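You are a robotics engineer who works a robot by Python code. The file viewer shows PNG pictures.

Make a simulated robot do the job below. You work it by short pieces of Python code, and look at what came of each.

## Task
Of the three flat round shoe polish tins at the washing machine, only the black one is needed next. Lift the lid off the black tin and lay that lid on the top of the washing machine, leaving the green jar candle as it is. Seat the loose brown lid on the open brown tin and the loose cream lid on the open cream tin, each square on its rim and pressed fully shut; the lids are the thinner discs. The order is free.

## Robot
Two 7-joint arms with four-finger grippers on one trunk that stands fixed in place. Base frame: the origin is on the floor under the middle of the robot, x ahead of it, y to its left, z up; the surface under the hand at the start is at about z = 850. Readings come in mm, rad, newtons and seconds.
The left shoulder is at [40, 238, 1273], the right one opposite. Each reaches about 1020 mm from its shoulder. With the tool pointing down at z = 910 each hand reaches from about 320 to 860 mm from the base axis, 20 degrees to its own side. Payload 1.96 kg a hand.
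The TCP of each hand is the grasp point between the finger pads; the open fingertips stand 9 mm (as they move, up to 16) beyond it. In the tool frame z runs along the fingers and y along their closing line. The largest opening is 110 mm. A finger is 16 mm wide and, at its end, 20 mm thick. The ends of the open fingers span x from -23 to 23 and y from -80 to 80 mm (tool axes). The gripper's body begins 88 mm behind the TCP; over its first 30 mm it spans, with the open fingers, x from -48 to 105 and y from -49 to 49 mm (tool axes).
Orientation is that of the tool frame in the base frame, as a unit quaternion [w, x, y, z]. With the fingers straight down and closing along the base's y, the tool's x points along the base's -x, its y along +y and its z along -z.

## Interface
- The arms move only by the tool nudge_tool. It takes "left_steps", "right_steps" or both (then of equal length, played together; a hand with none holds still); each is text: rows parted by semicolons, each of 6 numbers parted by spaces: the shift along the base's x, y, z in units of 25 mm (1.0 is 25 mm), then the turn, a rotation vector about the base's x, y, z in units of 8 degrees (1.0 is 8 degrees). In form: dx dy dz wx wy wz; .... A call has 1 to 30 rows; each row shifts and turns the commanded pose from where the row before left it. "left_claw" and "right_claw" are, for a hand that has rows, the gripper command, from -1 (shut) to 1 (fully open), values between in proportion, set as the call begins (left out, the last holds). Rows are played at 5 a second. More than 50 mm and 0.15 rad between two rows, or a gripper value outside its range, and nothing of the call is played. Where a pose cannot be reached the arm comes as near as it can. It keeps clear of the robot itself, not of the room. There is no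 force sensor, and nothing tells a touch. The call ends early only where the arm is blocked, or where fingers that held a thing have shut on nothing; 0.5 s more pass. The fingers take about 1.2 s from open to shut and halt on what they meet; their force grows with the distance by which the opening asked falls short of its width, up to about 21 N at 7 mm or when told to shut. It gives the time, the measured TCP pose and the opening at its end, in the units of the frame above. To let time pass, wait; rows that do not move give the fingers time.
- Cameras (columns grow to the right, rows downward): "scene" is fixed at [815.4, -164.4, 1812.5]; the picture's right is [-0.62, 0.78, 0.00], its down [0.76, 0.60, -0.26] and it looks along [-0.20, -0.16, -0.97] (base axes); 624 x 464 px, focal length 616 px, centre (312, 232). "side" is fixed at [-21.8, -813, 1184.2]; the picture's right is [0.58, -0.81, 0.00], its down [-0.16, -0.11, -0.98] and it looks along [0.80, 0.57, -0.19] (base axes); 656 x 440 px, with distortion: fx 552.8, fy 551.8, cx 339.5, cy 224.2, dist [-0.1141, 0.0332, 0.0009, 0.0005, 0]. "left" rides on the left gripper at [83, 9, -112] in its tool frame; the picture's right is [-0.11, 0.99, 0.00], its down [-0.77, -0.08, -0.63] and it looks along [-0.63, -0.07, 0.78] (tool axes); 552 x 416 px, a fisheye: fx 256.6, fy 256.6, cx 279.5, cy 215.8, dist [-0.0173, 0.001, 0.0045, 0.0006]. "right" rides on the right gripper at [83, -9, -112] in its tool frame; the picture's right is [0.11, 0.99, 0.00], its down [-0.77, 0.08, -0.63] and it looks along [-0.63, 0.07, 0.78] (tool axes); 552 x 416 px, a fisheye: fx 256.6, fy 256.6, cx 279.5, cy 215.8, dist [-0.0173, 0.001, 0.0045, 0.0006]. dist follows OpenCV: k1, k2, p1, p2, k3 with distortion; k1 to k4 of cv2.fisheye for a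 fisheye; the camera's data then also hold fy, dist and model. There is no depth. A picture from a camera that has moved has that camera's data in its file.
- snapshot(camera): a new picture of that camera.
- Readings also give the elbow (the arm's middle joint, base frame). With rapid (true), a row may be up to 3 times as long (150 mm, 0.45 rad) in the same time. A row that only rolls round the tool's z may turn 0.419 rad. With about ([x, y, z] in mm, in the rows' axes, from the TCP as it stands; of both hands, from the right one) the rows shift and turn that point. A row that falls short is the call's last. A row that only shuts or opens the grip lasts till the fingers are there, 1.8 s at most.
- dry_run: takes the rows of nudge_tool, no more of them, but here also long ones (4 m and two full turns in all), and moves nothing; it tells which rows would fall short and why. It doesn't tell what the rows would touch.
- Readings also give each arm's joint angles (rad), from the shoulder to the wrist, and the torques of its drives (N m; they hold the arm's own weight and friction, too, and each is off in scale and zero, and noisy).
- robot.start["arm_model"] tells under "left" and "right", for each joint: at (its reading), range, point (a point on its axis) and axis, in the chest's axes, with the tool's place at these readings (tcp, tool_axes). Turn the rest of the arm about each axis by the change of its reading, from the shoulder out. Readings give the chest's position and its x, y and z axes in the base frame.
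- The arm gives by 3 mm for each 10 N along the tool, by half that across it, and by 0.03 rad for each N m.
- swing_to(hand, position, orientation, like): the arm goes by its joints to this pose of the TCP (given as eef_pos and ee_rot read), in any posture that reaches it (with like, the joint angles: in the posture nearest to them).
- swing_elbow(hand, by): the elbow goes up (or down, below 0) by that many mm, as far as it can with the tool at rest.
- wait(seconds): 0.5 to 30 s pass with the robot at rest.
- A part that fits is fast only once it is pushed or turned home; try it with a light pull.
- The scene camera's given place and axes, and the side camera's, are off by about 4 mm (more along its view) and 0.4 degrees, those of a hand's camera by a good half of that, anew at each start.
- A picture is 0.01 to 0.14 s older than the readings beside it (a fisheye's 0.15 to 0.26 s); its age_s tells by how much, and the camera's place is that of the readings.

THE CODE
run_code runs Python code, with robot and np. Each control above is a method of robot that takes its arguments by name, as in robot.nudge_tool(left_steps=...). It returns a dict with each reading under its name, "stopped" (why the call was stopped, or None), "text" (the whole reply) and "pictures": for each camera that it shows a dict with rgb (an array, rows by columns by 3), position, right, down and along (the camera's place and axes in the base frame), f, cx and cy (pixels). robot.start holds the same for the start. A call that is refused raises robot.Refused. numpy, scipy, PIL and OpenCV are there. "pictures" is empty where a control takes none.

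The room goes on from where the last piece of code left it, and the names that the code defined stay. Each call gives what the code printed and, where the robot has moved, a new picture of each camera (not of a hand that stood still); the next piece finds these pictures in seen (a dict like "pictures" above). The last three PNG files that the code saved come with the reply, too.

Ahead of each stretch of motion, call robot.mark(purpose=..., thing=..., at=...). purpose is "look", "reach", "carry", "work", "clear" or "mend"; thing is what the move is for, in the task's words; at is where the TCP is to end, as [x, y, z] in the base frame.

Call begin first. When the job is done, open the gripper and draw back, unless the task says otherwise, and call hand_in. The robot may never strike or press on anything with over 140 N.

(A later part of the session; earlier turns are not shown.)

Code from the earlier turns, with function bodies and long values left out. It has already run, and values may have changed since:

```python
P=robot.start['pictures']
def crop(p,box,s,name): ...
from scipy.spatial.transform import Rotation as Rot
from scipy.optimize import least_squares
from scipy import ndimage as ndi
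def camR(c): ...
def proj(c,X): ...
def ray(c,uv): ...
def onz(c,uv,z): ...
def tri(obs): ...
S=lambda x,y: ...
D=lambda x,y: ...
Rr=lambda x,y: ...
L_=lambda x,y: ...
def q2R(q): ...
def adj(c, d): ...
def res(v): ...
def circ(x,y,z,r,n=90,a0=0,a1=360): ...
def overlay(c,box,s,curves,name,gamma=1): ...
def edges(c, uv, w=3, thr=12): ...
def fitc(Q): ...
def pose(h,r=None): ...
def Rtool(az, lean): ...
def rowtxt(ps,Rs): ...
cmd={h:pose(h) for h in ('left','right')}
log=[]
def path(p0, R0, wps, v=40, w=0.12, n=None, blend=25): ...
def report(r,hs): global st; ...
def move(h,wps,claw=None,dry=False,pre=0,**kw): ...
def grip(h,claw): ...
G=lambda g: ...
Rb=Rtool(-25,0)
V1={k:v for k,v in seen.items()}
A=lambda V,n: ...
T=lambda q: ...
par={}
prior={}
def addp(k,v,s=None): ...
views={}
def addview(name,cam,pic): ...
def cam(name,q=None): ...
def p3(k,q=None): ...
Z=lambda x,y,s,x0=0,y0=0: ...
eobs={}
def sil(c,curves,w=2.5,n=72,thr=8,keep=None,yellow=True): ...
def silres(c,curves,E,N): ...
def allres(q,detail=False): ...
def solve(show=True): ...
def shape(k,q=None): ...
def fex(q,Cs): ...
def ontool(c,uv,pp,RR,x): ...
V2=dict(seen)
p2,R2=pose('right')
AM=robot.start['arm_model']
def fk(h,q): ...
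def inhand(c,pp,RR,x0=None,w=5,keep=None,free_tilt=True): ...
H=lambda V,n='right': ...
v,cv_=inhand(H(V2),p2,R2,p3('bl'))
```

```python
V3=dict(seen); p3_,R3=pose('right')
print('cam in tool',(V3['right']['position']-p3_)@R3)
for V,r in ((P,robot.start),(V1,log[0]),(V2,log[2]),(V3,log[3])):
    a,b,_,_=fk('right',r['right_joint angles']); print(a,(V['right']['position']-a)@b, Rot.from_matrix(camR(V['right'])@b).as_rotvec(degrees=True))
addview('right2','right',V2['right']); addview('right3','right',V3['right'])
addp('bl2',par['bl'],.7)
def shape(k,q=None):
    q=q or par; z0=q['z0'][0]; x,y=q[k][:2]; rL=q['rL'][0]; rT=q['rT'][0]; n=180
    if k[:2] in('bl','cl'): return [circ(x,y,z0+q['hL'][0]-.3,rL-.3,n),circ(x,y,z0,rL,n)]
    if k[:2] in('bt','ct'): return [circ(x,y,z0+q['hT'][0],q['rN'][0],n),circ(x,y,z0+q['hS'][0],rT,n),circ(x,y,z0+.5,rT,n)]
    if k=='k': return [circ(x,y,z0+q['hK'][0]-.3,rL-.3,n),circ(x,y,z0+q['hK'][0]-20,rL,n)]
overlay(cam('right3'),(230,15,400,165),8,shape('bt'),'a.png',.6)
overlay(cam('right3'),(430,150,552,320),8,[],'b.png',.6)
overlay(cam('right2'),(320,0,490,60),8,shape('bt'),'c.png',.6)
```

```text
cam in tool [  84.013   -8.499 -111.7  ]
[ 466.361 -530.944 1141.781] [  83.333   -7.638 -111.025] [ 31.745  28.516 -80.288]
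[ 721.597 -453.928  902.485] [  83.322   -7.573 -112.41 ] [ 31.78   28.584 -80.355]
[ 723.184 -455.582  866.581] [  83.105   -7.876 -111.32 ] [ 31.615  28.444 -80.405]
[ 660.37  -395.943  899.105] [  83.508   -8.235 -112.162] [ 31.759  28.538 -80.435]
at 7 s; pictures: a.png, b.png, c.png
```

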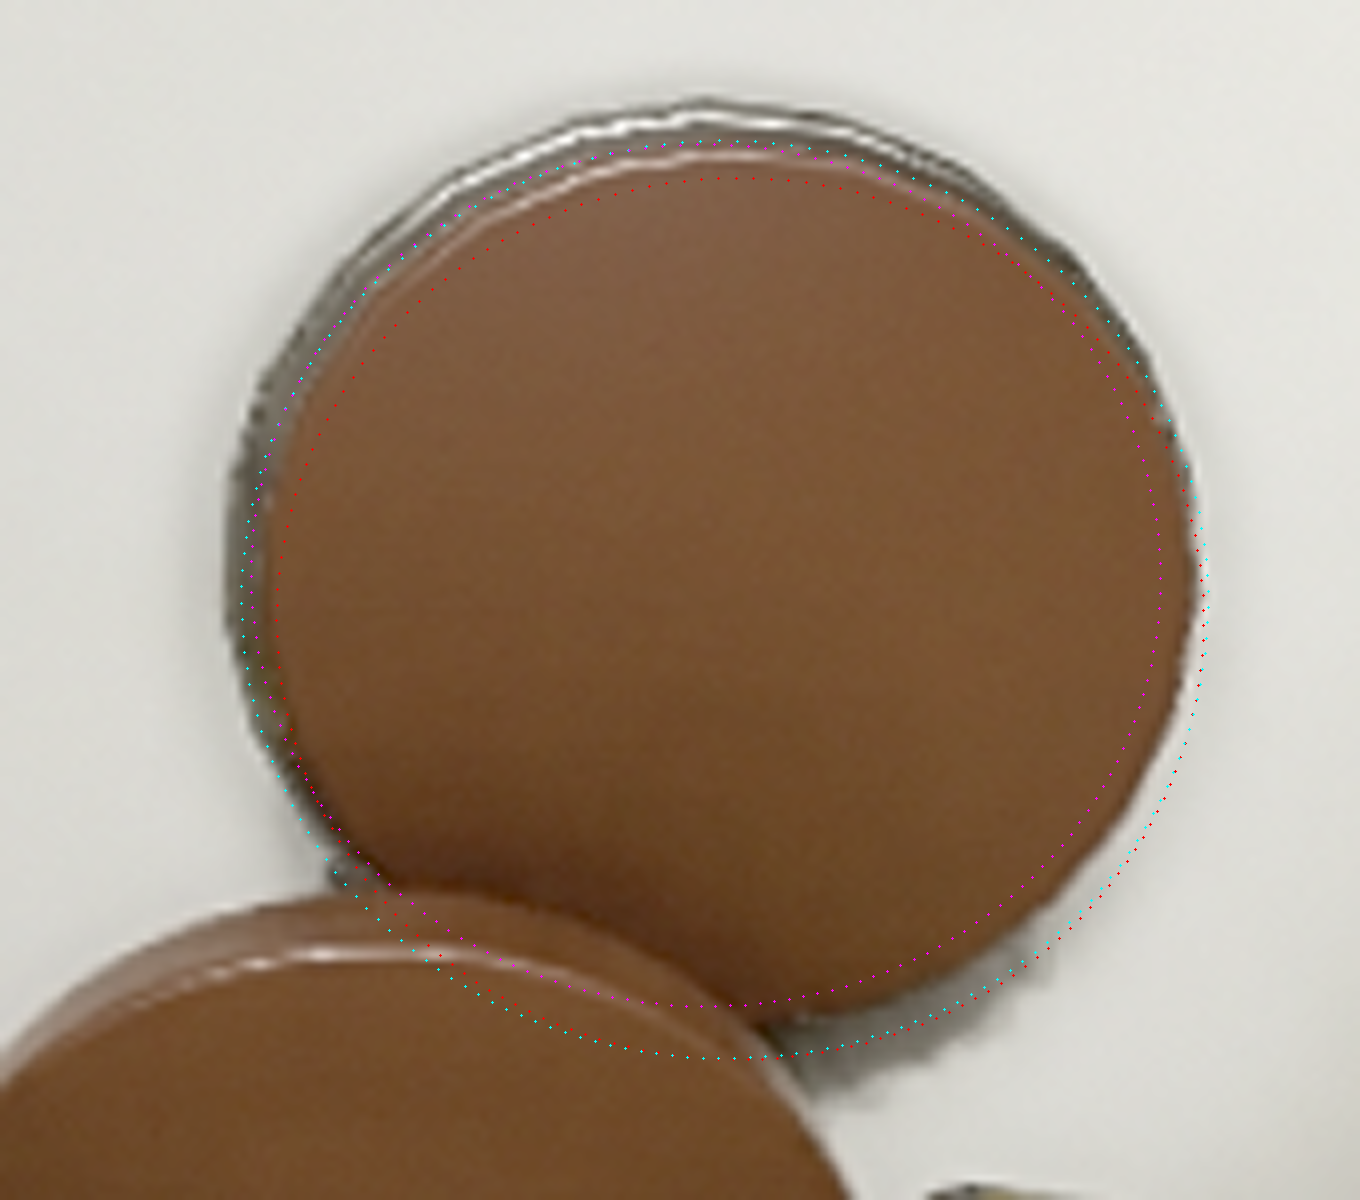

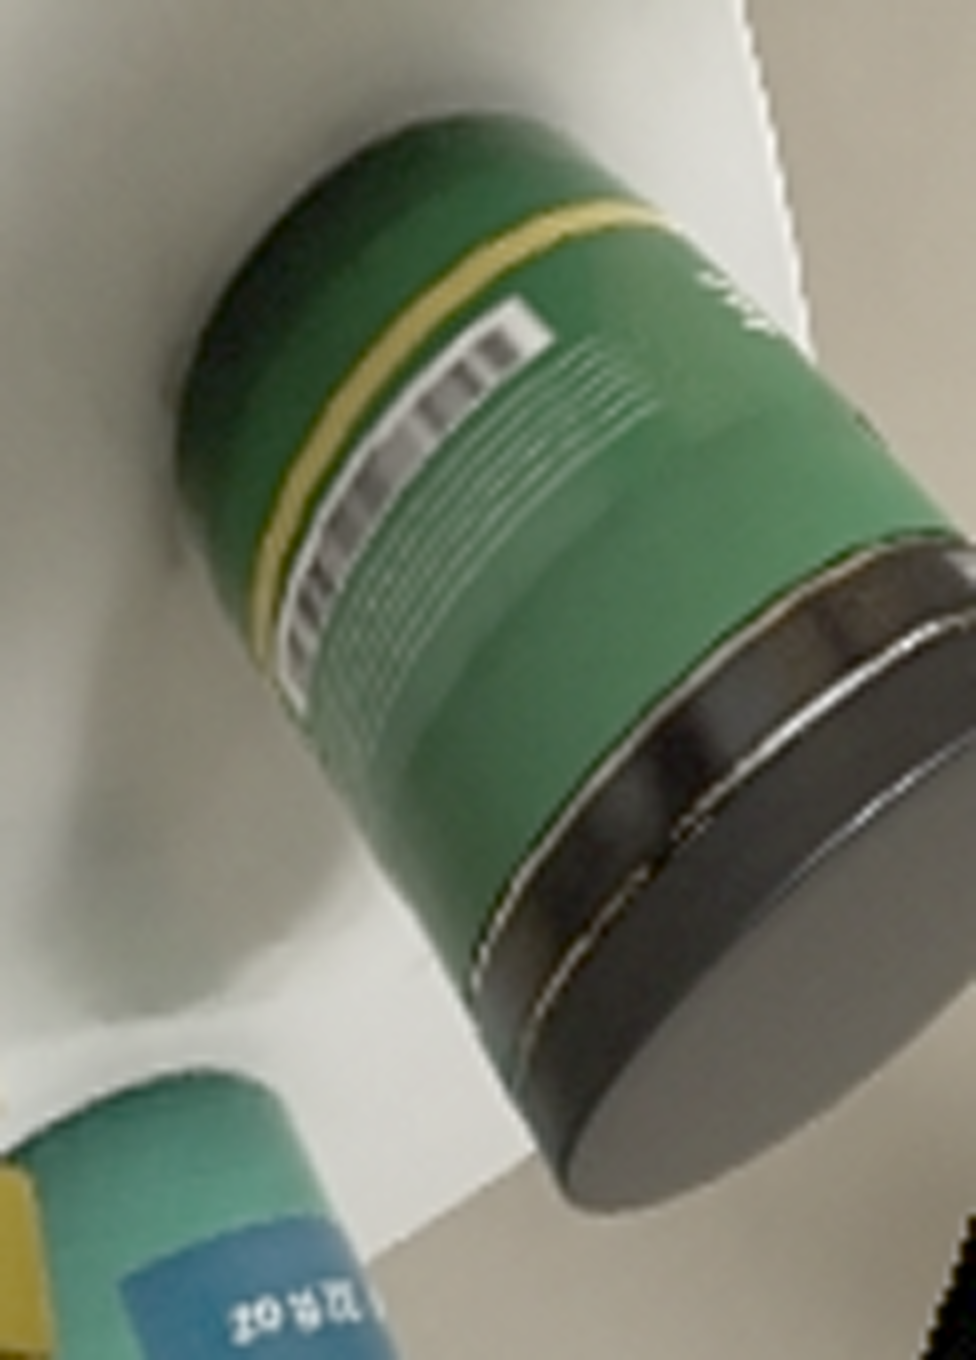

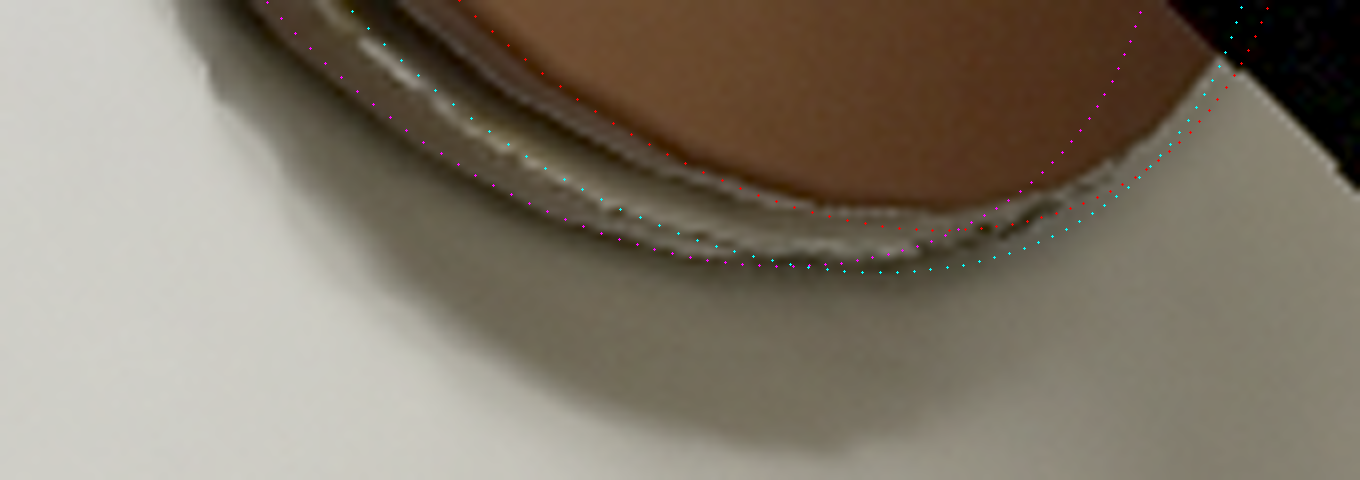

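```python
for k in list(prior):
    if k.startswith('v_'): prior[k]=(np.zeros(6),np.array([.6,.6,.6,.0025,.0025,.0025]))
def addview(name,cam,pic):
    views[name]=(cam,pic)
    if cam in('left','right'): addp('v_'+name,np.zeros(6),[.6,.6,.6,.0025,.0025,.0025])
kp={('right3','bt'):lambda a,p:not 45<a<140, ('right1','bt'):lambda a,p:a<110,('scene0','bt'):lambda a,p:not 60<a<200}
del eobs['right1','bt']
for it,w in enumerate((7,2.5)):
    for v,k in [('right3','bt'),('right2','bl2'),('scene0','bt')]:
        eobs[v,k]=(*sil(cam(v),shape(k),w=w if v[0]=='r' else 2,keep=kp.get((v,k))),.6 if v[0]=='r' else .9)
    solve(it==1)
_=allres(par,True)
overlay(cam('right3'),(230,15,400,165),8,shape('bt'),'a.png',.6)
overlay(cam('right3'),(430,150,552,320),8,shape('k')+[circ(*par['k'],par['z0'][0],36)],'b.png',.6)
overlay(cam('right2'),(320,0,490,60),8,shape('bt'),'c.png',.6)
```

```text
cost 92.99525487094002
cost 72.21381818690485
c_scene [ 0.882 -0.492  1.162  0.002  0.003 -0.002] +- [2.425 2.552 3.123 0.003 0.003 0.003]
c_side [-2.438  1.447 -2.364 -0.002  0.003 -0.   ] +- [1.203 1.945 2.263 0.002 0.002 0.002]
c_right [-0.357  0.844  0.975 -0.004  0.001  0.   ] +- [0.518 0.967 1.27  0.002 0.002 0.002]
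c_left [ 0.974 -0.846 -2.14   0.     0.001  0.001] +- [1.439 1.393 2.114 0.002 0.002 0.003]
z0 [847.721] +- [1.575]
rL [36.907] +- [0.244]
hL [9.544] +- [0.39]
rN [33.844] +- [0.452]
hT [18.147] +- [0.561]
hS [11.958] +- [0.871]
hK [98.928] +- [1.049]
cl [ 721.393 -572.795] +- [1.052 0.827]
bl [ 723.535 -455.919] +- [0.567 0.385]
bt [ 617.768 -355.151] +- [0.593 0.485]
ct [ 848.549 -393.354] +- [1.246 1.025]
k [ 747.8   -220.837] +- [0.826 0.81 ]
b_scene [0.065] +- [0.148]
b_side [0.071] +- [0.131]
b_right [-0.004] +- [0.128]
b_left [-0.056] +- [0.115]
v_right0 [-0.272 -0.287 -0.468 -0.003  0.001 -0.   ] +- [0.493 0.499 0.544 0.002 0.002 0.002]
v_left0 [ 0.121 -0.105 -0.086  0.     0.001  0.   ] +- [0.589 0.588 0.594 0.002 0.002 0.002]
v_right1 [-0.189 -0.865  0.291  0.004 -0.001 -0.   ] +- [0.458 0.454 0.445 0.002 0.002 0.002]
rT [36.571] +- [0.282]
f0 [22.603 79.388 -0.207] +- [0.37  0.651 1.455]
f1 [64.694  8.642] +- [0.568 1.568]
v_right2 [ 0.111  0.503 -0.387 -0.001  0.    -0.   ] +- [0.509 0.498 0.472 0.002 0.002 0.002]
v_right3 [ 0.306  0.755  0.603 -0.003  0.     0.001] +- [0.473 0.477 0.493 0.002 0.002 0.002]
bl2 [ 723.348 -455.908] +- [0.564 0.549]
scene0 bl 68 med abs 0.12 mean 0.02
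scene0 k 49 med abs 0.07 mean 0.04
side0 bl 72 med abs 0.07 mean -0.01
side0 bt 69 med abs 0.13 mean 0.05
right0 bl 72 med abs 0.12 mean -0.02
right0 bt 71 med abs 0.11 mean -0.03
left0 bl 62 med abs 0.11 mean 0.00
left0 bt 72 med abs 0.14 mean 0.07
right1 bl 72 med abs 0.12 mean 0.07
scene0 bt 45 med abs 0.18 mean -0.08
right3 bt 50 med abs 0.23 mean 0.04
right2 bl2 49 med abs 0.11 mean -0.02
at 7 s; pictures: a.png, b.png, c.png
```

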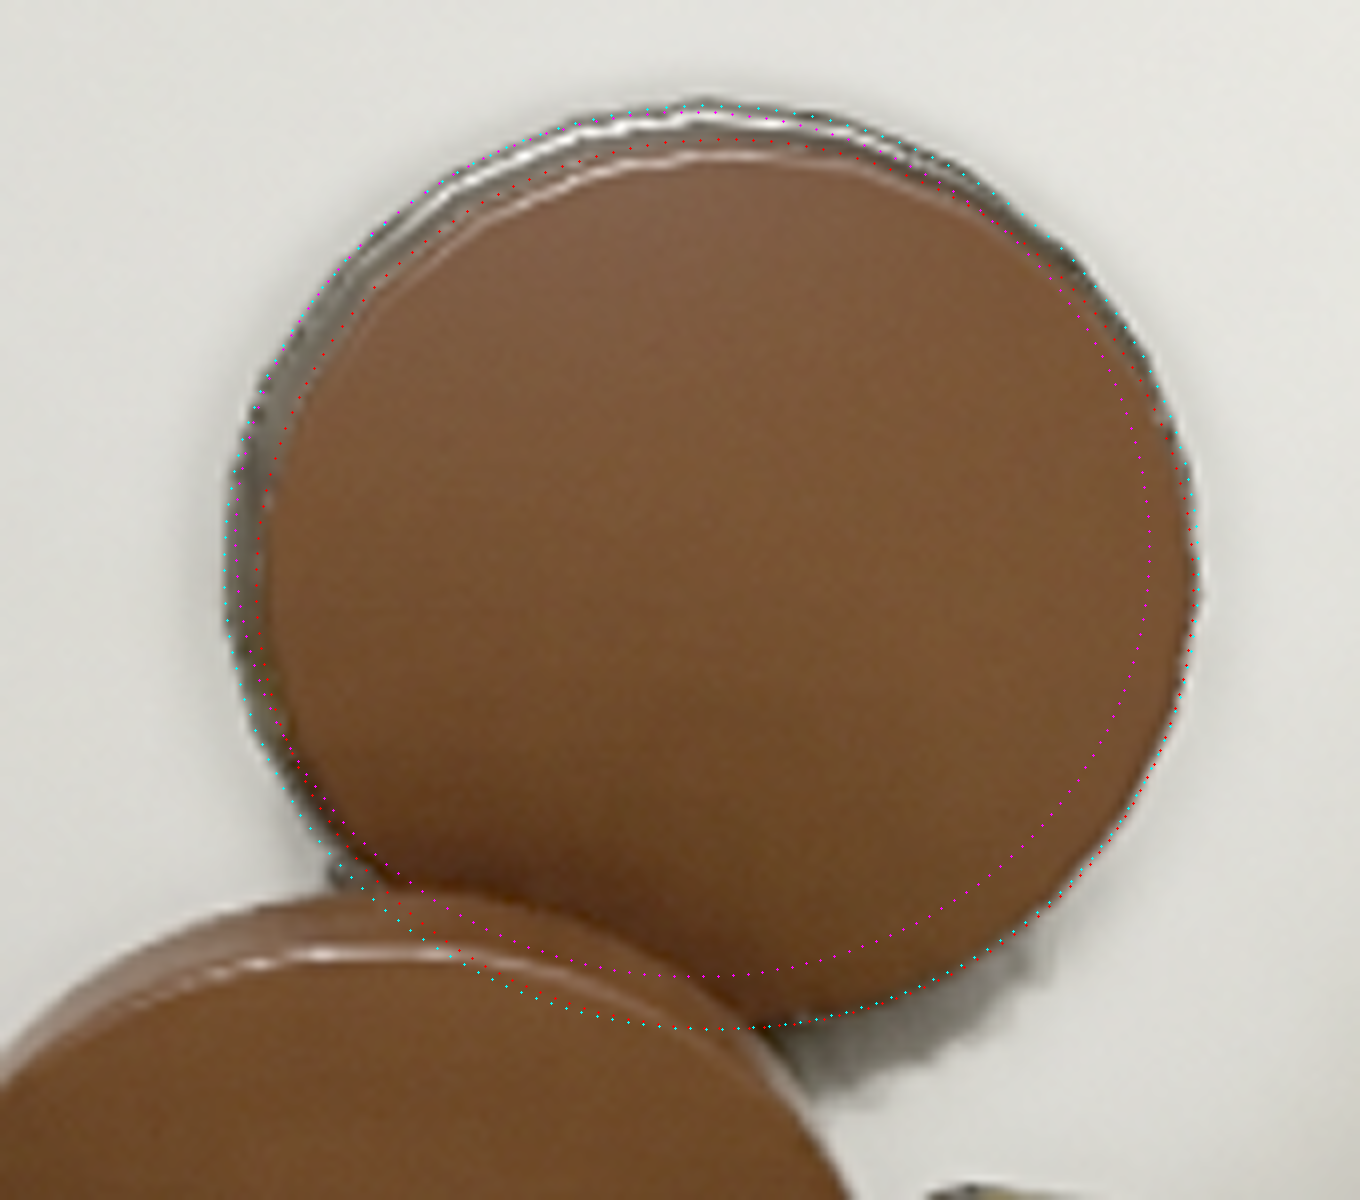

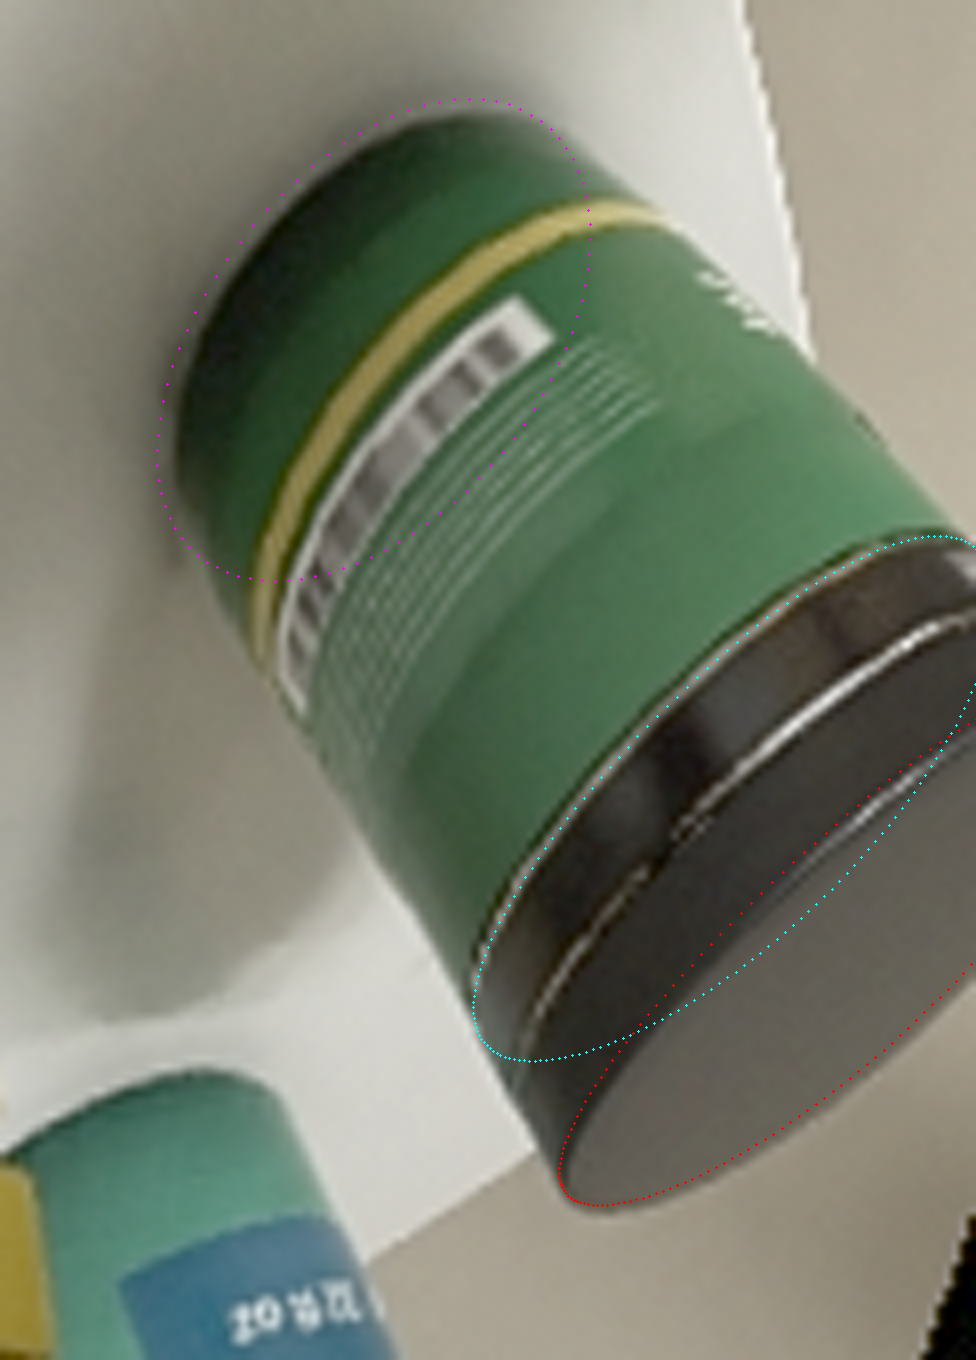

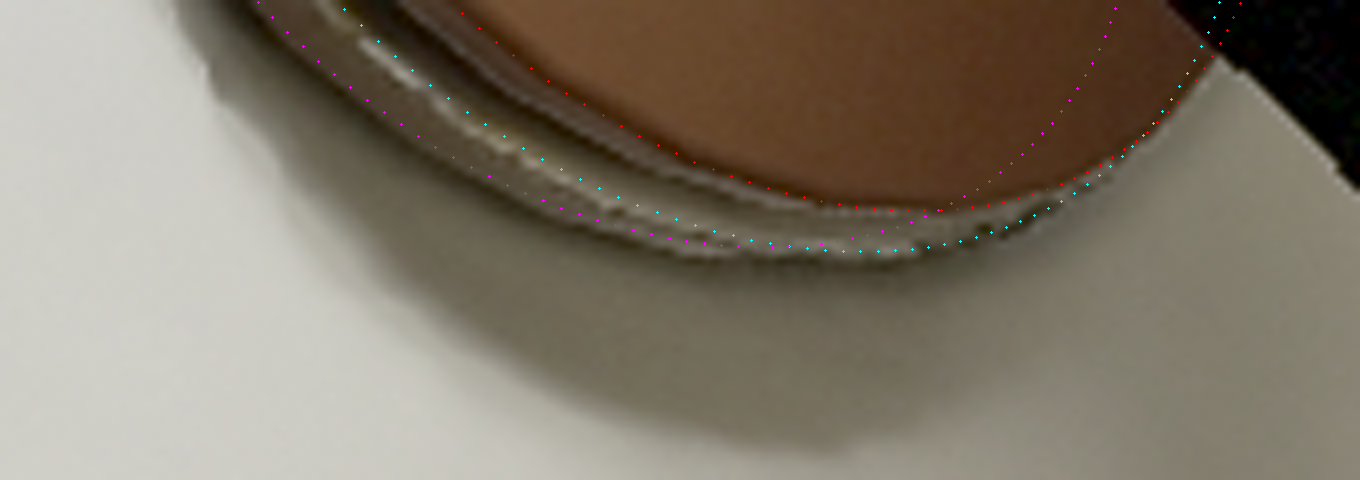

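```python
def carry(pt,ca,cb): return cb['position']+((pt-ca['position'])@camR(ca).T)@camR(cb)
lid2=np.r_[par['bl2'],par['z0']+par['hL']]
lid3=carry(lid2,cam('right2'),cam('right3')); print(lid2,lid3)
v,cv_=inhand(cam('right3'),p3_,R3,lid3,w=2.5,keep=lambda a,p:not 255<a<320,free_tilt=False)
d=np.r_[par['bt'],par['z0']+par['hT']+3+par['hL']]-lid3; print(d)
r=move('right',[(cmd['right'][0]+d*[.85,.85,.3],Rb),(cmd['right'][0]+d,Rb)],v=22,blend=10)
```

```text
[ 723.348 -455.908  857.265] [ 661.346 -396.631  890.381]
top centre [ 661.854 -396.87   888.915] tilt deg [ 0.    -0.002] in tool [-1.185 -0.517 10.685] 38 0.14173968184606905
[-43.579  41.481 -11.969]
right t 9.1 pos [ 617.2 -355.   888.2] cmd [ 617.421 -354.519  888.031] rot err deg [ 0.    0.   -0.07] gap 66.6 stopped None
  q [0.871, -0.314, 0.838, 1.557, 1.3, 2.512, 1.737] tau [26.67, 1.62, -8.91, 4.85, -0.39, 0.36, 0.0]
at 9 s; pictures: scene, right, side
```

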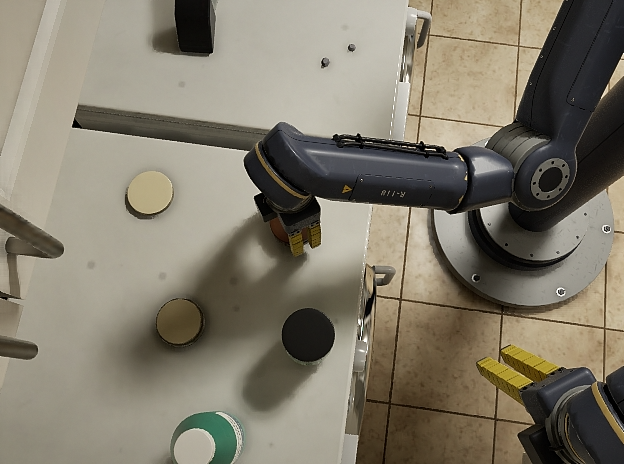

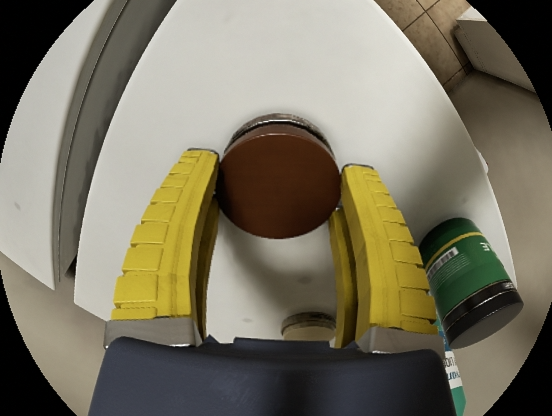

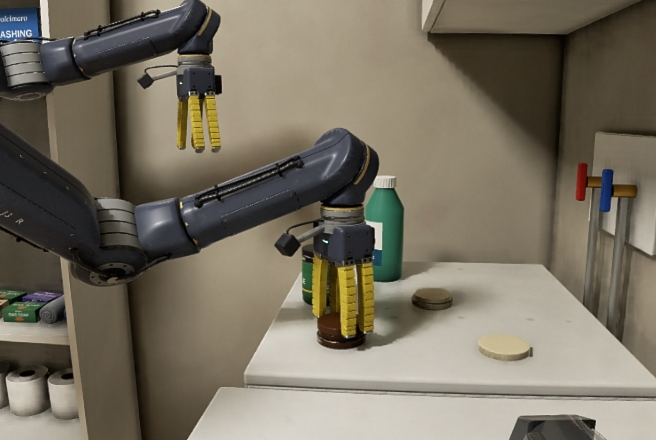

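```python
V4=dict(seen); p4,R4=pose('right')
addview('right4','right',V4['right'])
c4=cam('right4')
lid4=carry(lid2,cam('right2'),c4)
def lidc(t): return [circ(t[0],t[1],t[2]-.3,par['rL'][0]-.3,180),circ(t[0],t[1],t[2]-par['hL'][0],par['rL'][0],180)]
def fitxy(c,curves,keep,ws=(4,2),n=144,b=0):
    v=np.zeros(2)
    for w in ws:
        cv=lambda v:[a+np.r_[v,0] for a in curves]
        E,N=sil(c,cv(v),w=w,n=n,keep=keep)
        s=least_squares(lambda v:silres(c,cv(v),E,N)-b,v,loss='soft_l1',f_scale=.2); v=s.x
    print('shift',v,len(E),np.median(abs(s.fun))); return v,cv(v)
vt,ct_=fitxy(c4,shape('bt'),lambda a,p:225<a<325)
vl,cl_=fitxy(c4,lidc(lid4),lambda a,p:30<a<150,ws=(2,))
print('lid',lid4,'tin-lid',par['bt']+vt-lid4[:2]-vl)
overlay(c4,(200,100,360,250),8,ct_+cl_,'a.png',.6)
overlay(H(V4,'side'),(305,295,385,360),16,shape('bt')+lidc(lid4),'b.png',.5)
overlay(H(V4,'side'),(305,295,385,360),16,[],'c.png',.5)
```

```text
shift [1.778 1.178] 37 0.5565572914119343
shift [-0.293  0.132] 41 0.09401615653846562
lid [ 615.951 -355.489  878.211] tin-lid [3.887 1.385]
at 9 s; pictures: a.png, b.png, c.png
```

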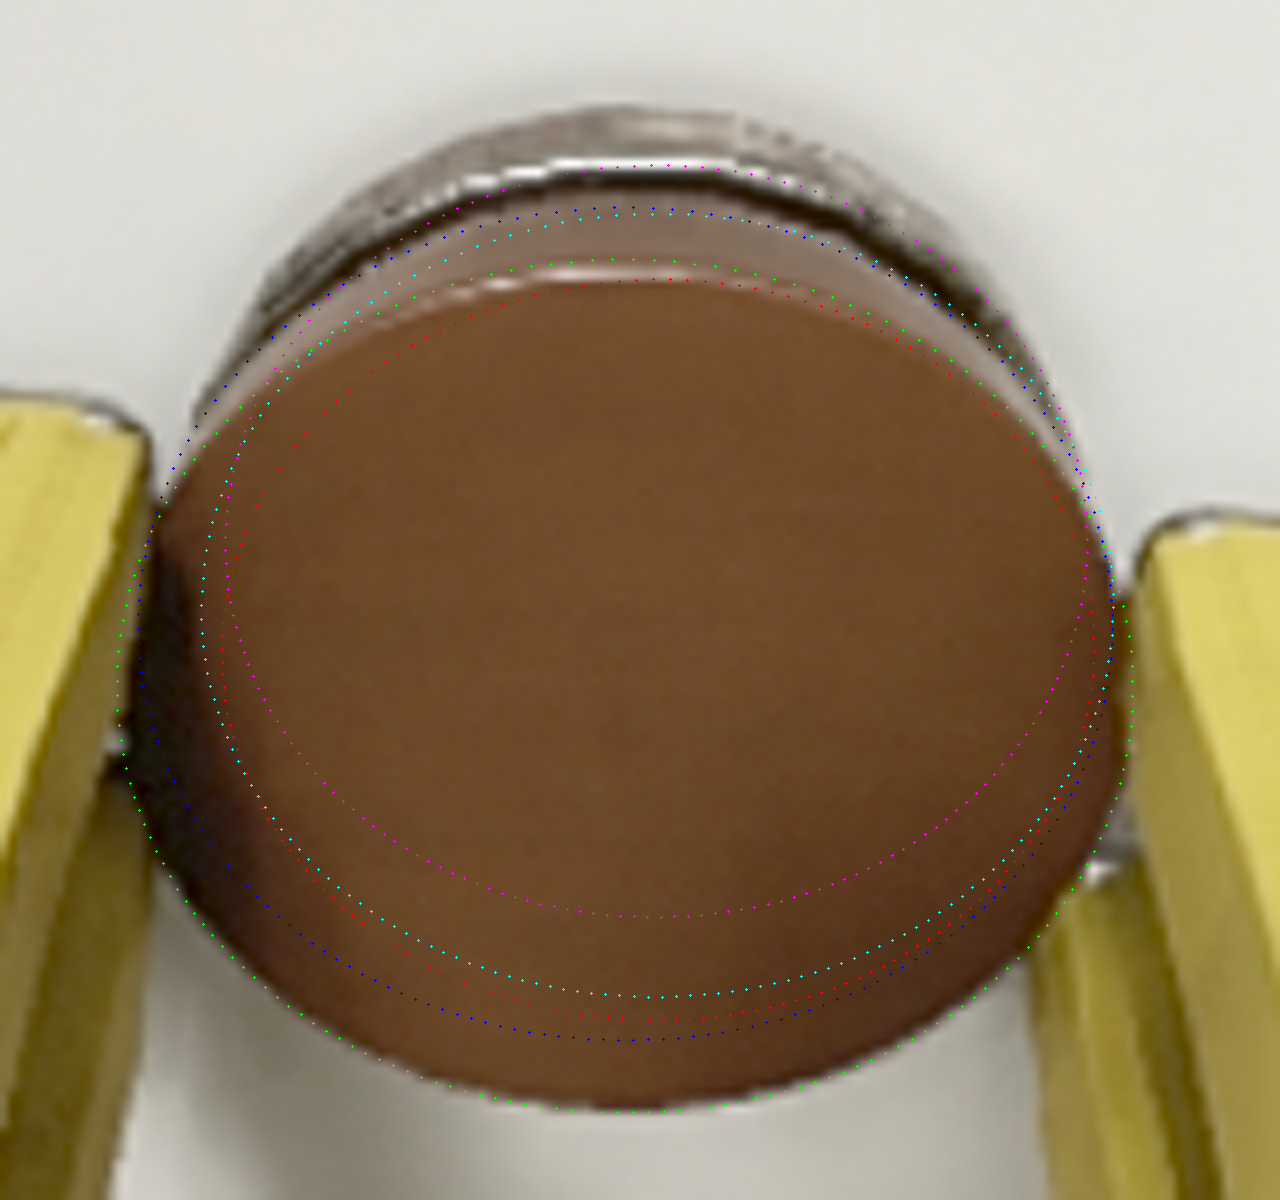

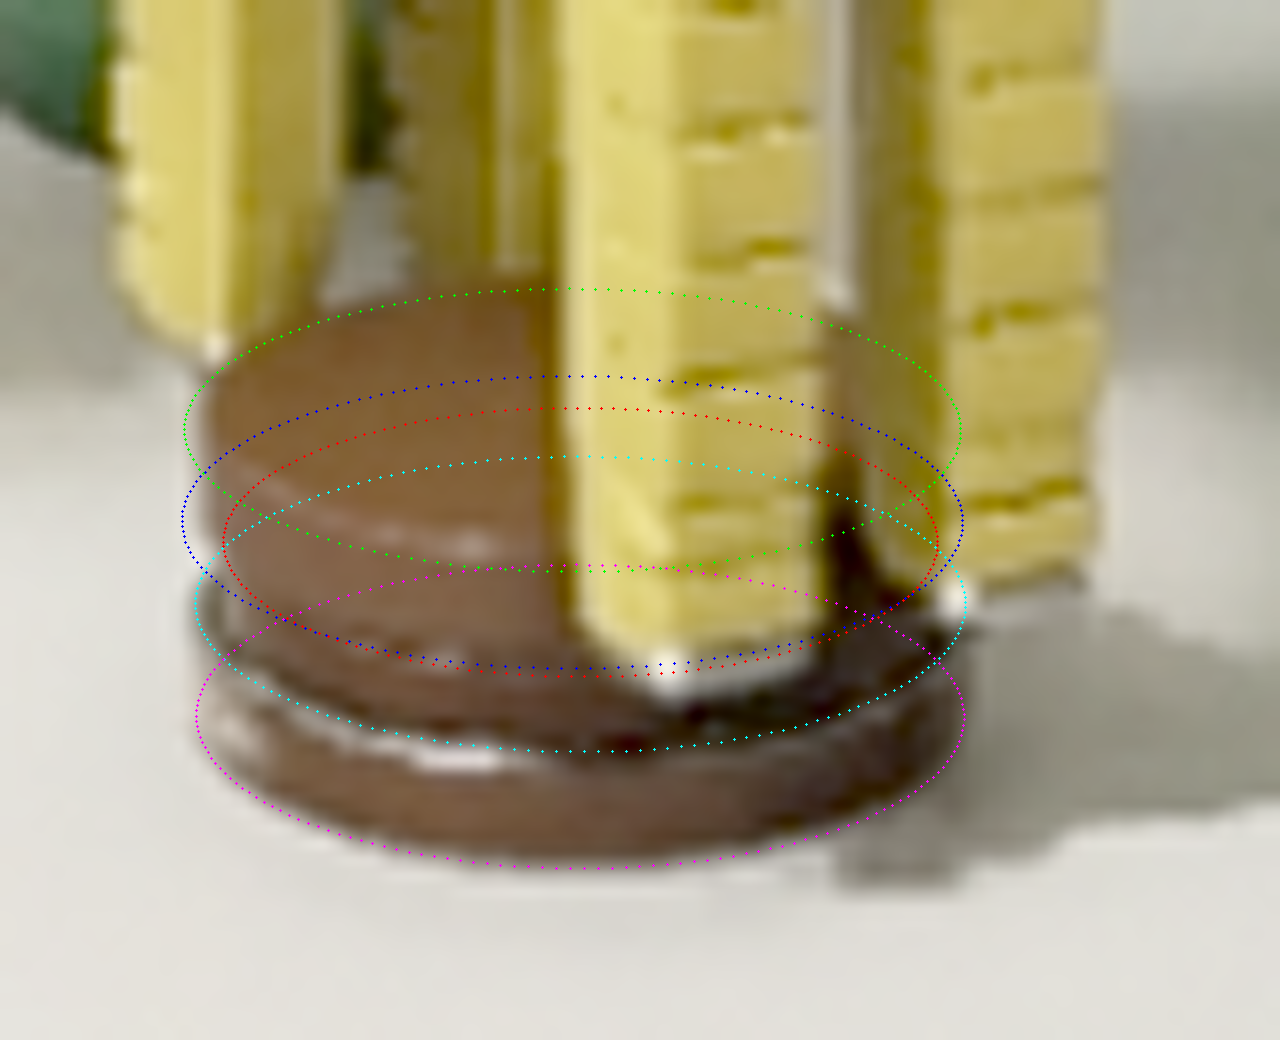

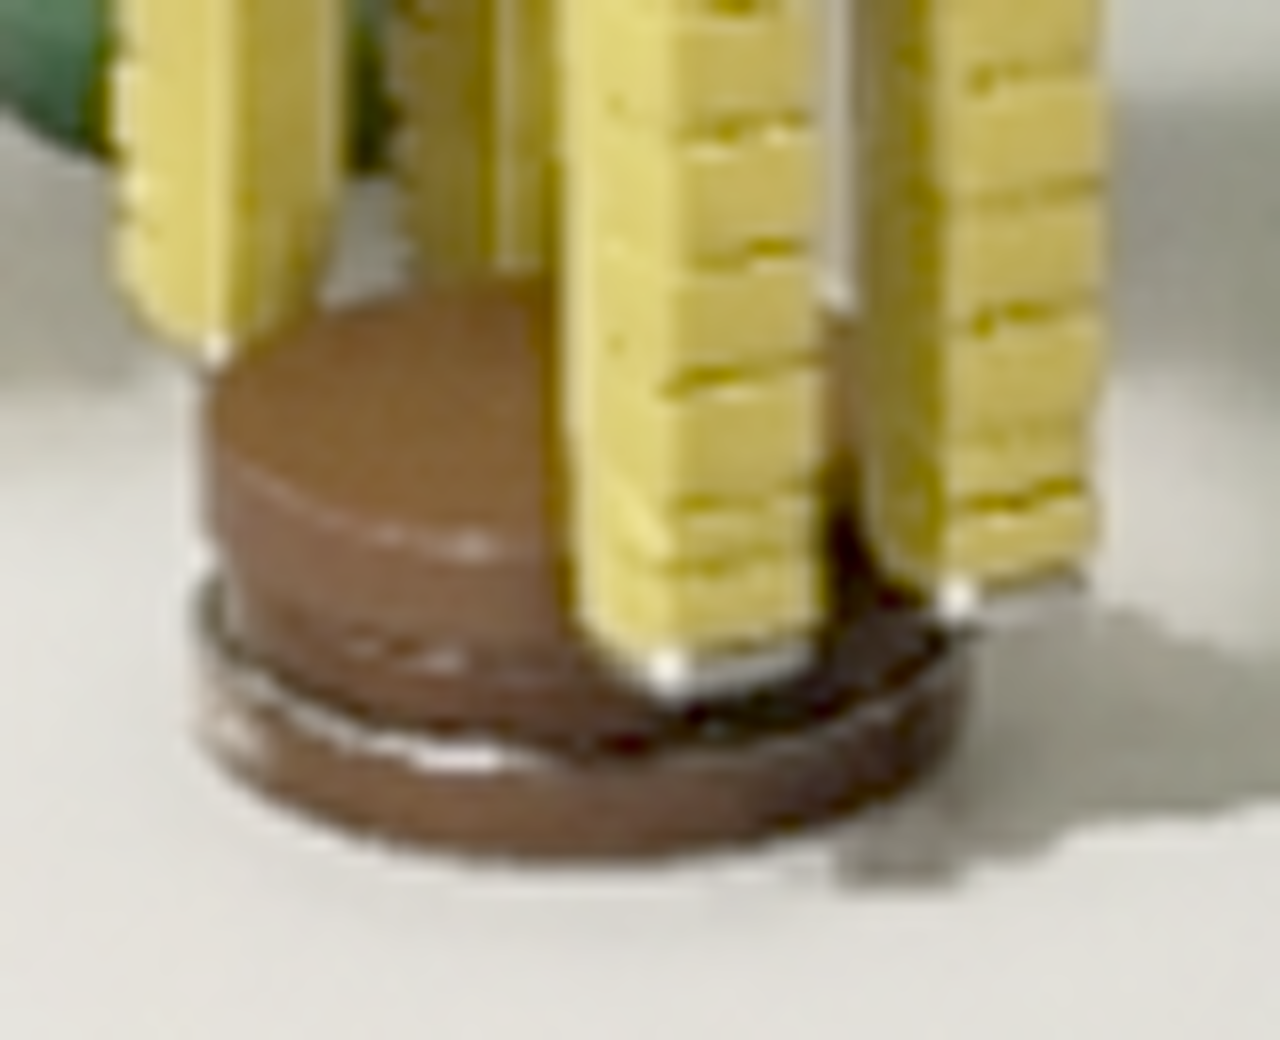

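```python
def outer(c,curves,keep,w=8,n=144,drop=14):
    U=proj(c,np.vstack(curves)); a=np.linspace(0,2*np.pi,n,endpoint=False); N=np.c_[np.cos(a),np.sin(a)]
    uv=U[(U@N.T).argmax(0)]; im=c['rgb'].astype(float); ss=np.arange(w,-w,-.1); E=[];NN=[]
    for ang,p_,nn in zip(np.degrees(a),uv,N):
        if not keep(ang,p_): continue
        q=p_+ss[:,None]*nn; t=np.array([-nn[1],nn[0]])
        v=np.mean([np.stack([ndi.map_coordinates(im[...,k],[(q+o*t)[:,1],(q+o*t)[:,0]],order=1) for k in range(3)],1) for o in(-1,0,1)],0)
        g=np.linalg.norm(ndi.gaussian_filter1d(v,5,axis=0,order=1,mode='nearest'),axis=1)*10
        js=[j for j in range(1,len(g)-1) if g[j]>drop and g[j]>=g[j-1] and g[j]>g[j+1]]
        if js:
            j=js[0]; j=j+g[j:j+16].argmax(); E.append(q[j]); NN.append(nn)
    return np.array(E),np.array(NN)
def fitout(c,curves,keep,**kw):
    E,N=outer(c,curves,keep,**kw); cv=lambda v:[a+np.r_[v,0] for a in curves]
    s=least_squares(lambda v:silres(c,cv(v),E,N),np.zeros(2),loss='soft_l1',f_scale=.2)
    print('shift',s.x,len(E),np.median(abs(s.fun))); return s.x,cv(s.x)
for rr in (36.2,36.6,37.2):
    vt,ct_=fitout(c4,[circ(*par['bt'],par['z0'][0]+z,rr,180) for z in (.5,10.5)],lambda a,p:215<a<335,drop=25)
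    print(rr,'tin-lid',par['bt']+vt-lid4[:2]-vl)
overlay(c4,(200,100,360,250),8,ct_+cl_,'a.png',.6)
overlay(cam('right2'),(200,100,360,250),8,shape('bl2'),'b.png',.6)
```

```text
shift [-3.777  0.644] 47 0.2360703766441361
36.2 tin-lid [-1.667  0.85 ]
shift [-3.347  0.561] 47 0.2235572653119684
36.6 tin-lid [-1.237  0.768]
shift [-2.708  0.373] 47 0.2602833581067614
37.2 tin-lid [-0.598  0.579]
at 9 s; pictures: a.png, b.png
```

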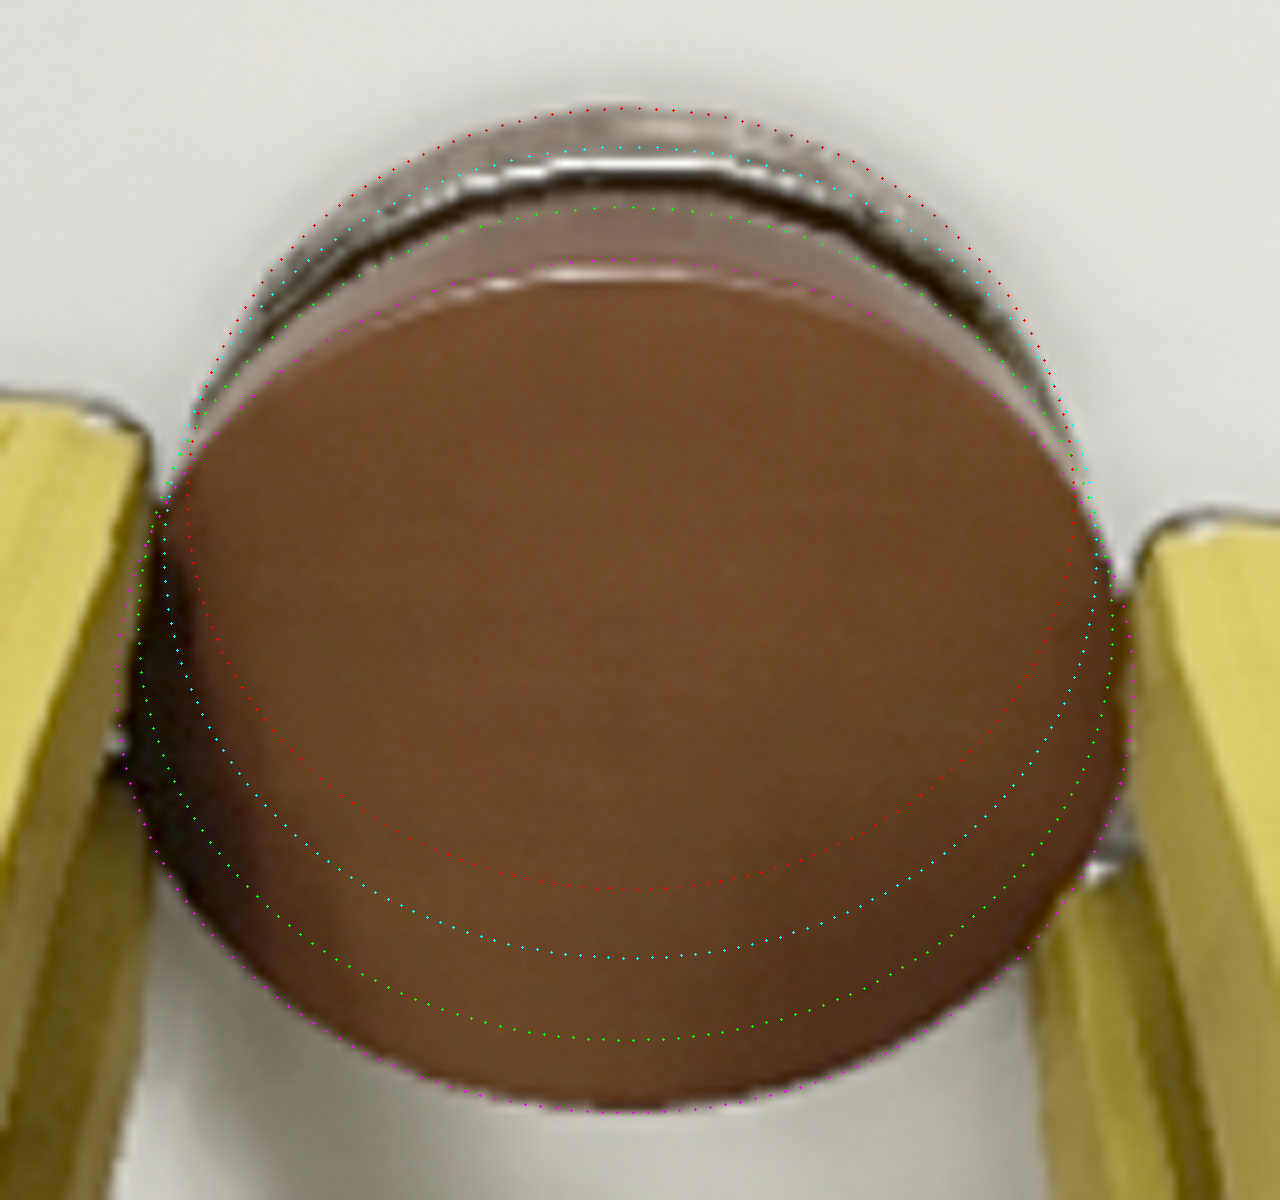

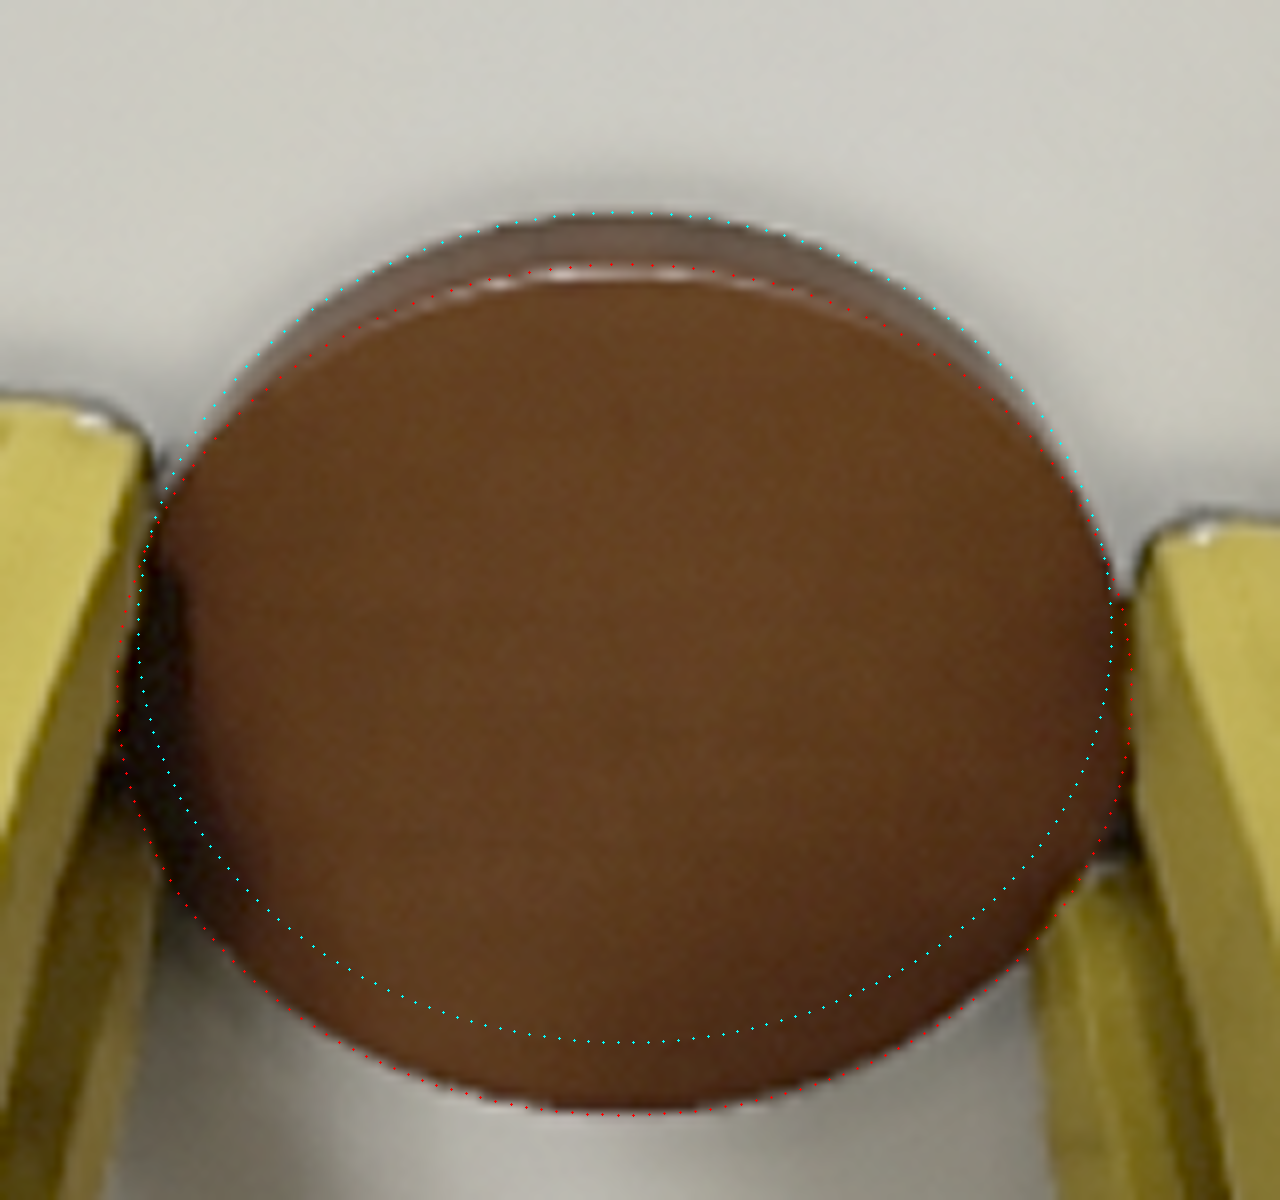

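```python
def force(h,r,r0):
    p,R,ax,pt=fk(h,r[h+'_joint angles']); J=np.cross(ax,p-pt)/1000
    dt=np.array(r[h+'_joint torques'])-np.array(r0[h+'_joint torques'])
    w=1/np.array([1,1,.6,.6,.15,.15,.15])
    return -np.linalg.lstsq(J*w[:,None],dt*w,rcond=None)[0]
rfree=log[-1]
robot.mark(purpose='carry',thing='brown lid',at=[616.7,-354,877.5])
b0=cmd['right'][0]+[-.7,.55,0]
r=move('right',[(b0+[0,0,-1.5],Rb),(b0+[0,0,-11],Rb)],v=4,blend=1)
print(force('right',r,rfree),fk('right',r['right_joint angles'])[0])
def snap(n): return robot.snapshot(camera=n)['pictures'][n]
overlay(snap('side'),(305,295,385,360),14,[],'a.png',.5)
overlay(snap('right'),(200,100,360,250),6,[],'b.png',.6)
```

```text
right t 10.4 pos [ 615.7 -354.7  879.1] cmd [ 616.721 -353.969  877.031] rot err deg [-0.05  -0.224 -0.07 ] gap 67.5 stopped None
  q [0.85, -0.309, 0.824, 1.553, 1.333, 2.501, 1.759] tau [23.34, 1.23, -6.84, 3.4, 0.02, 0.4, 0.07]
[-2.907  0.615  7.968] [ 616.787 -354.604  878.811]
at 10 s; pictures: scene, right, side, a.png, b.png
```

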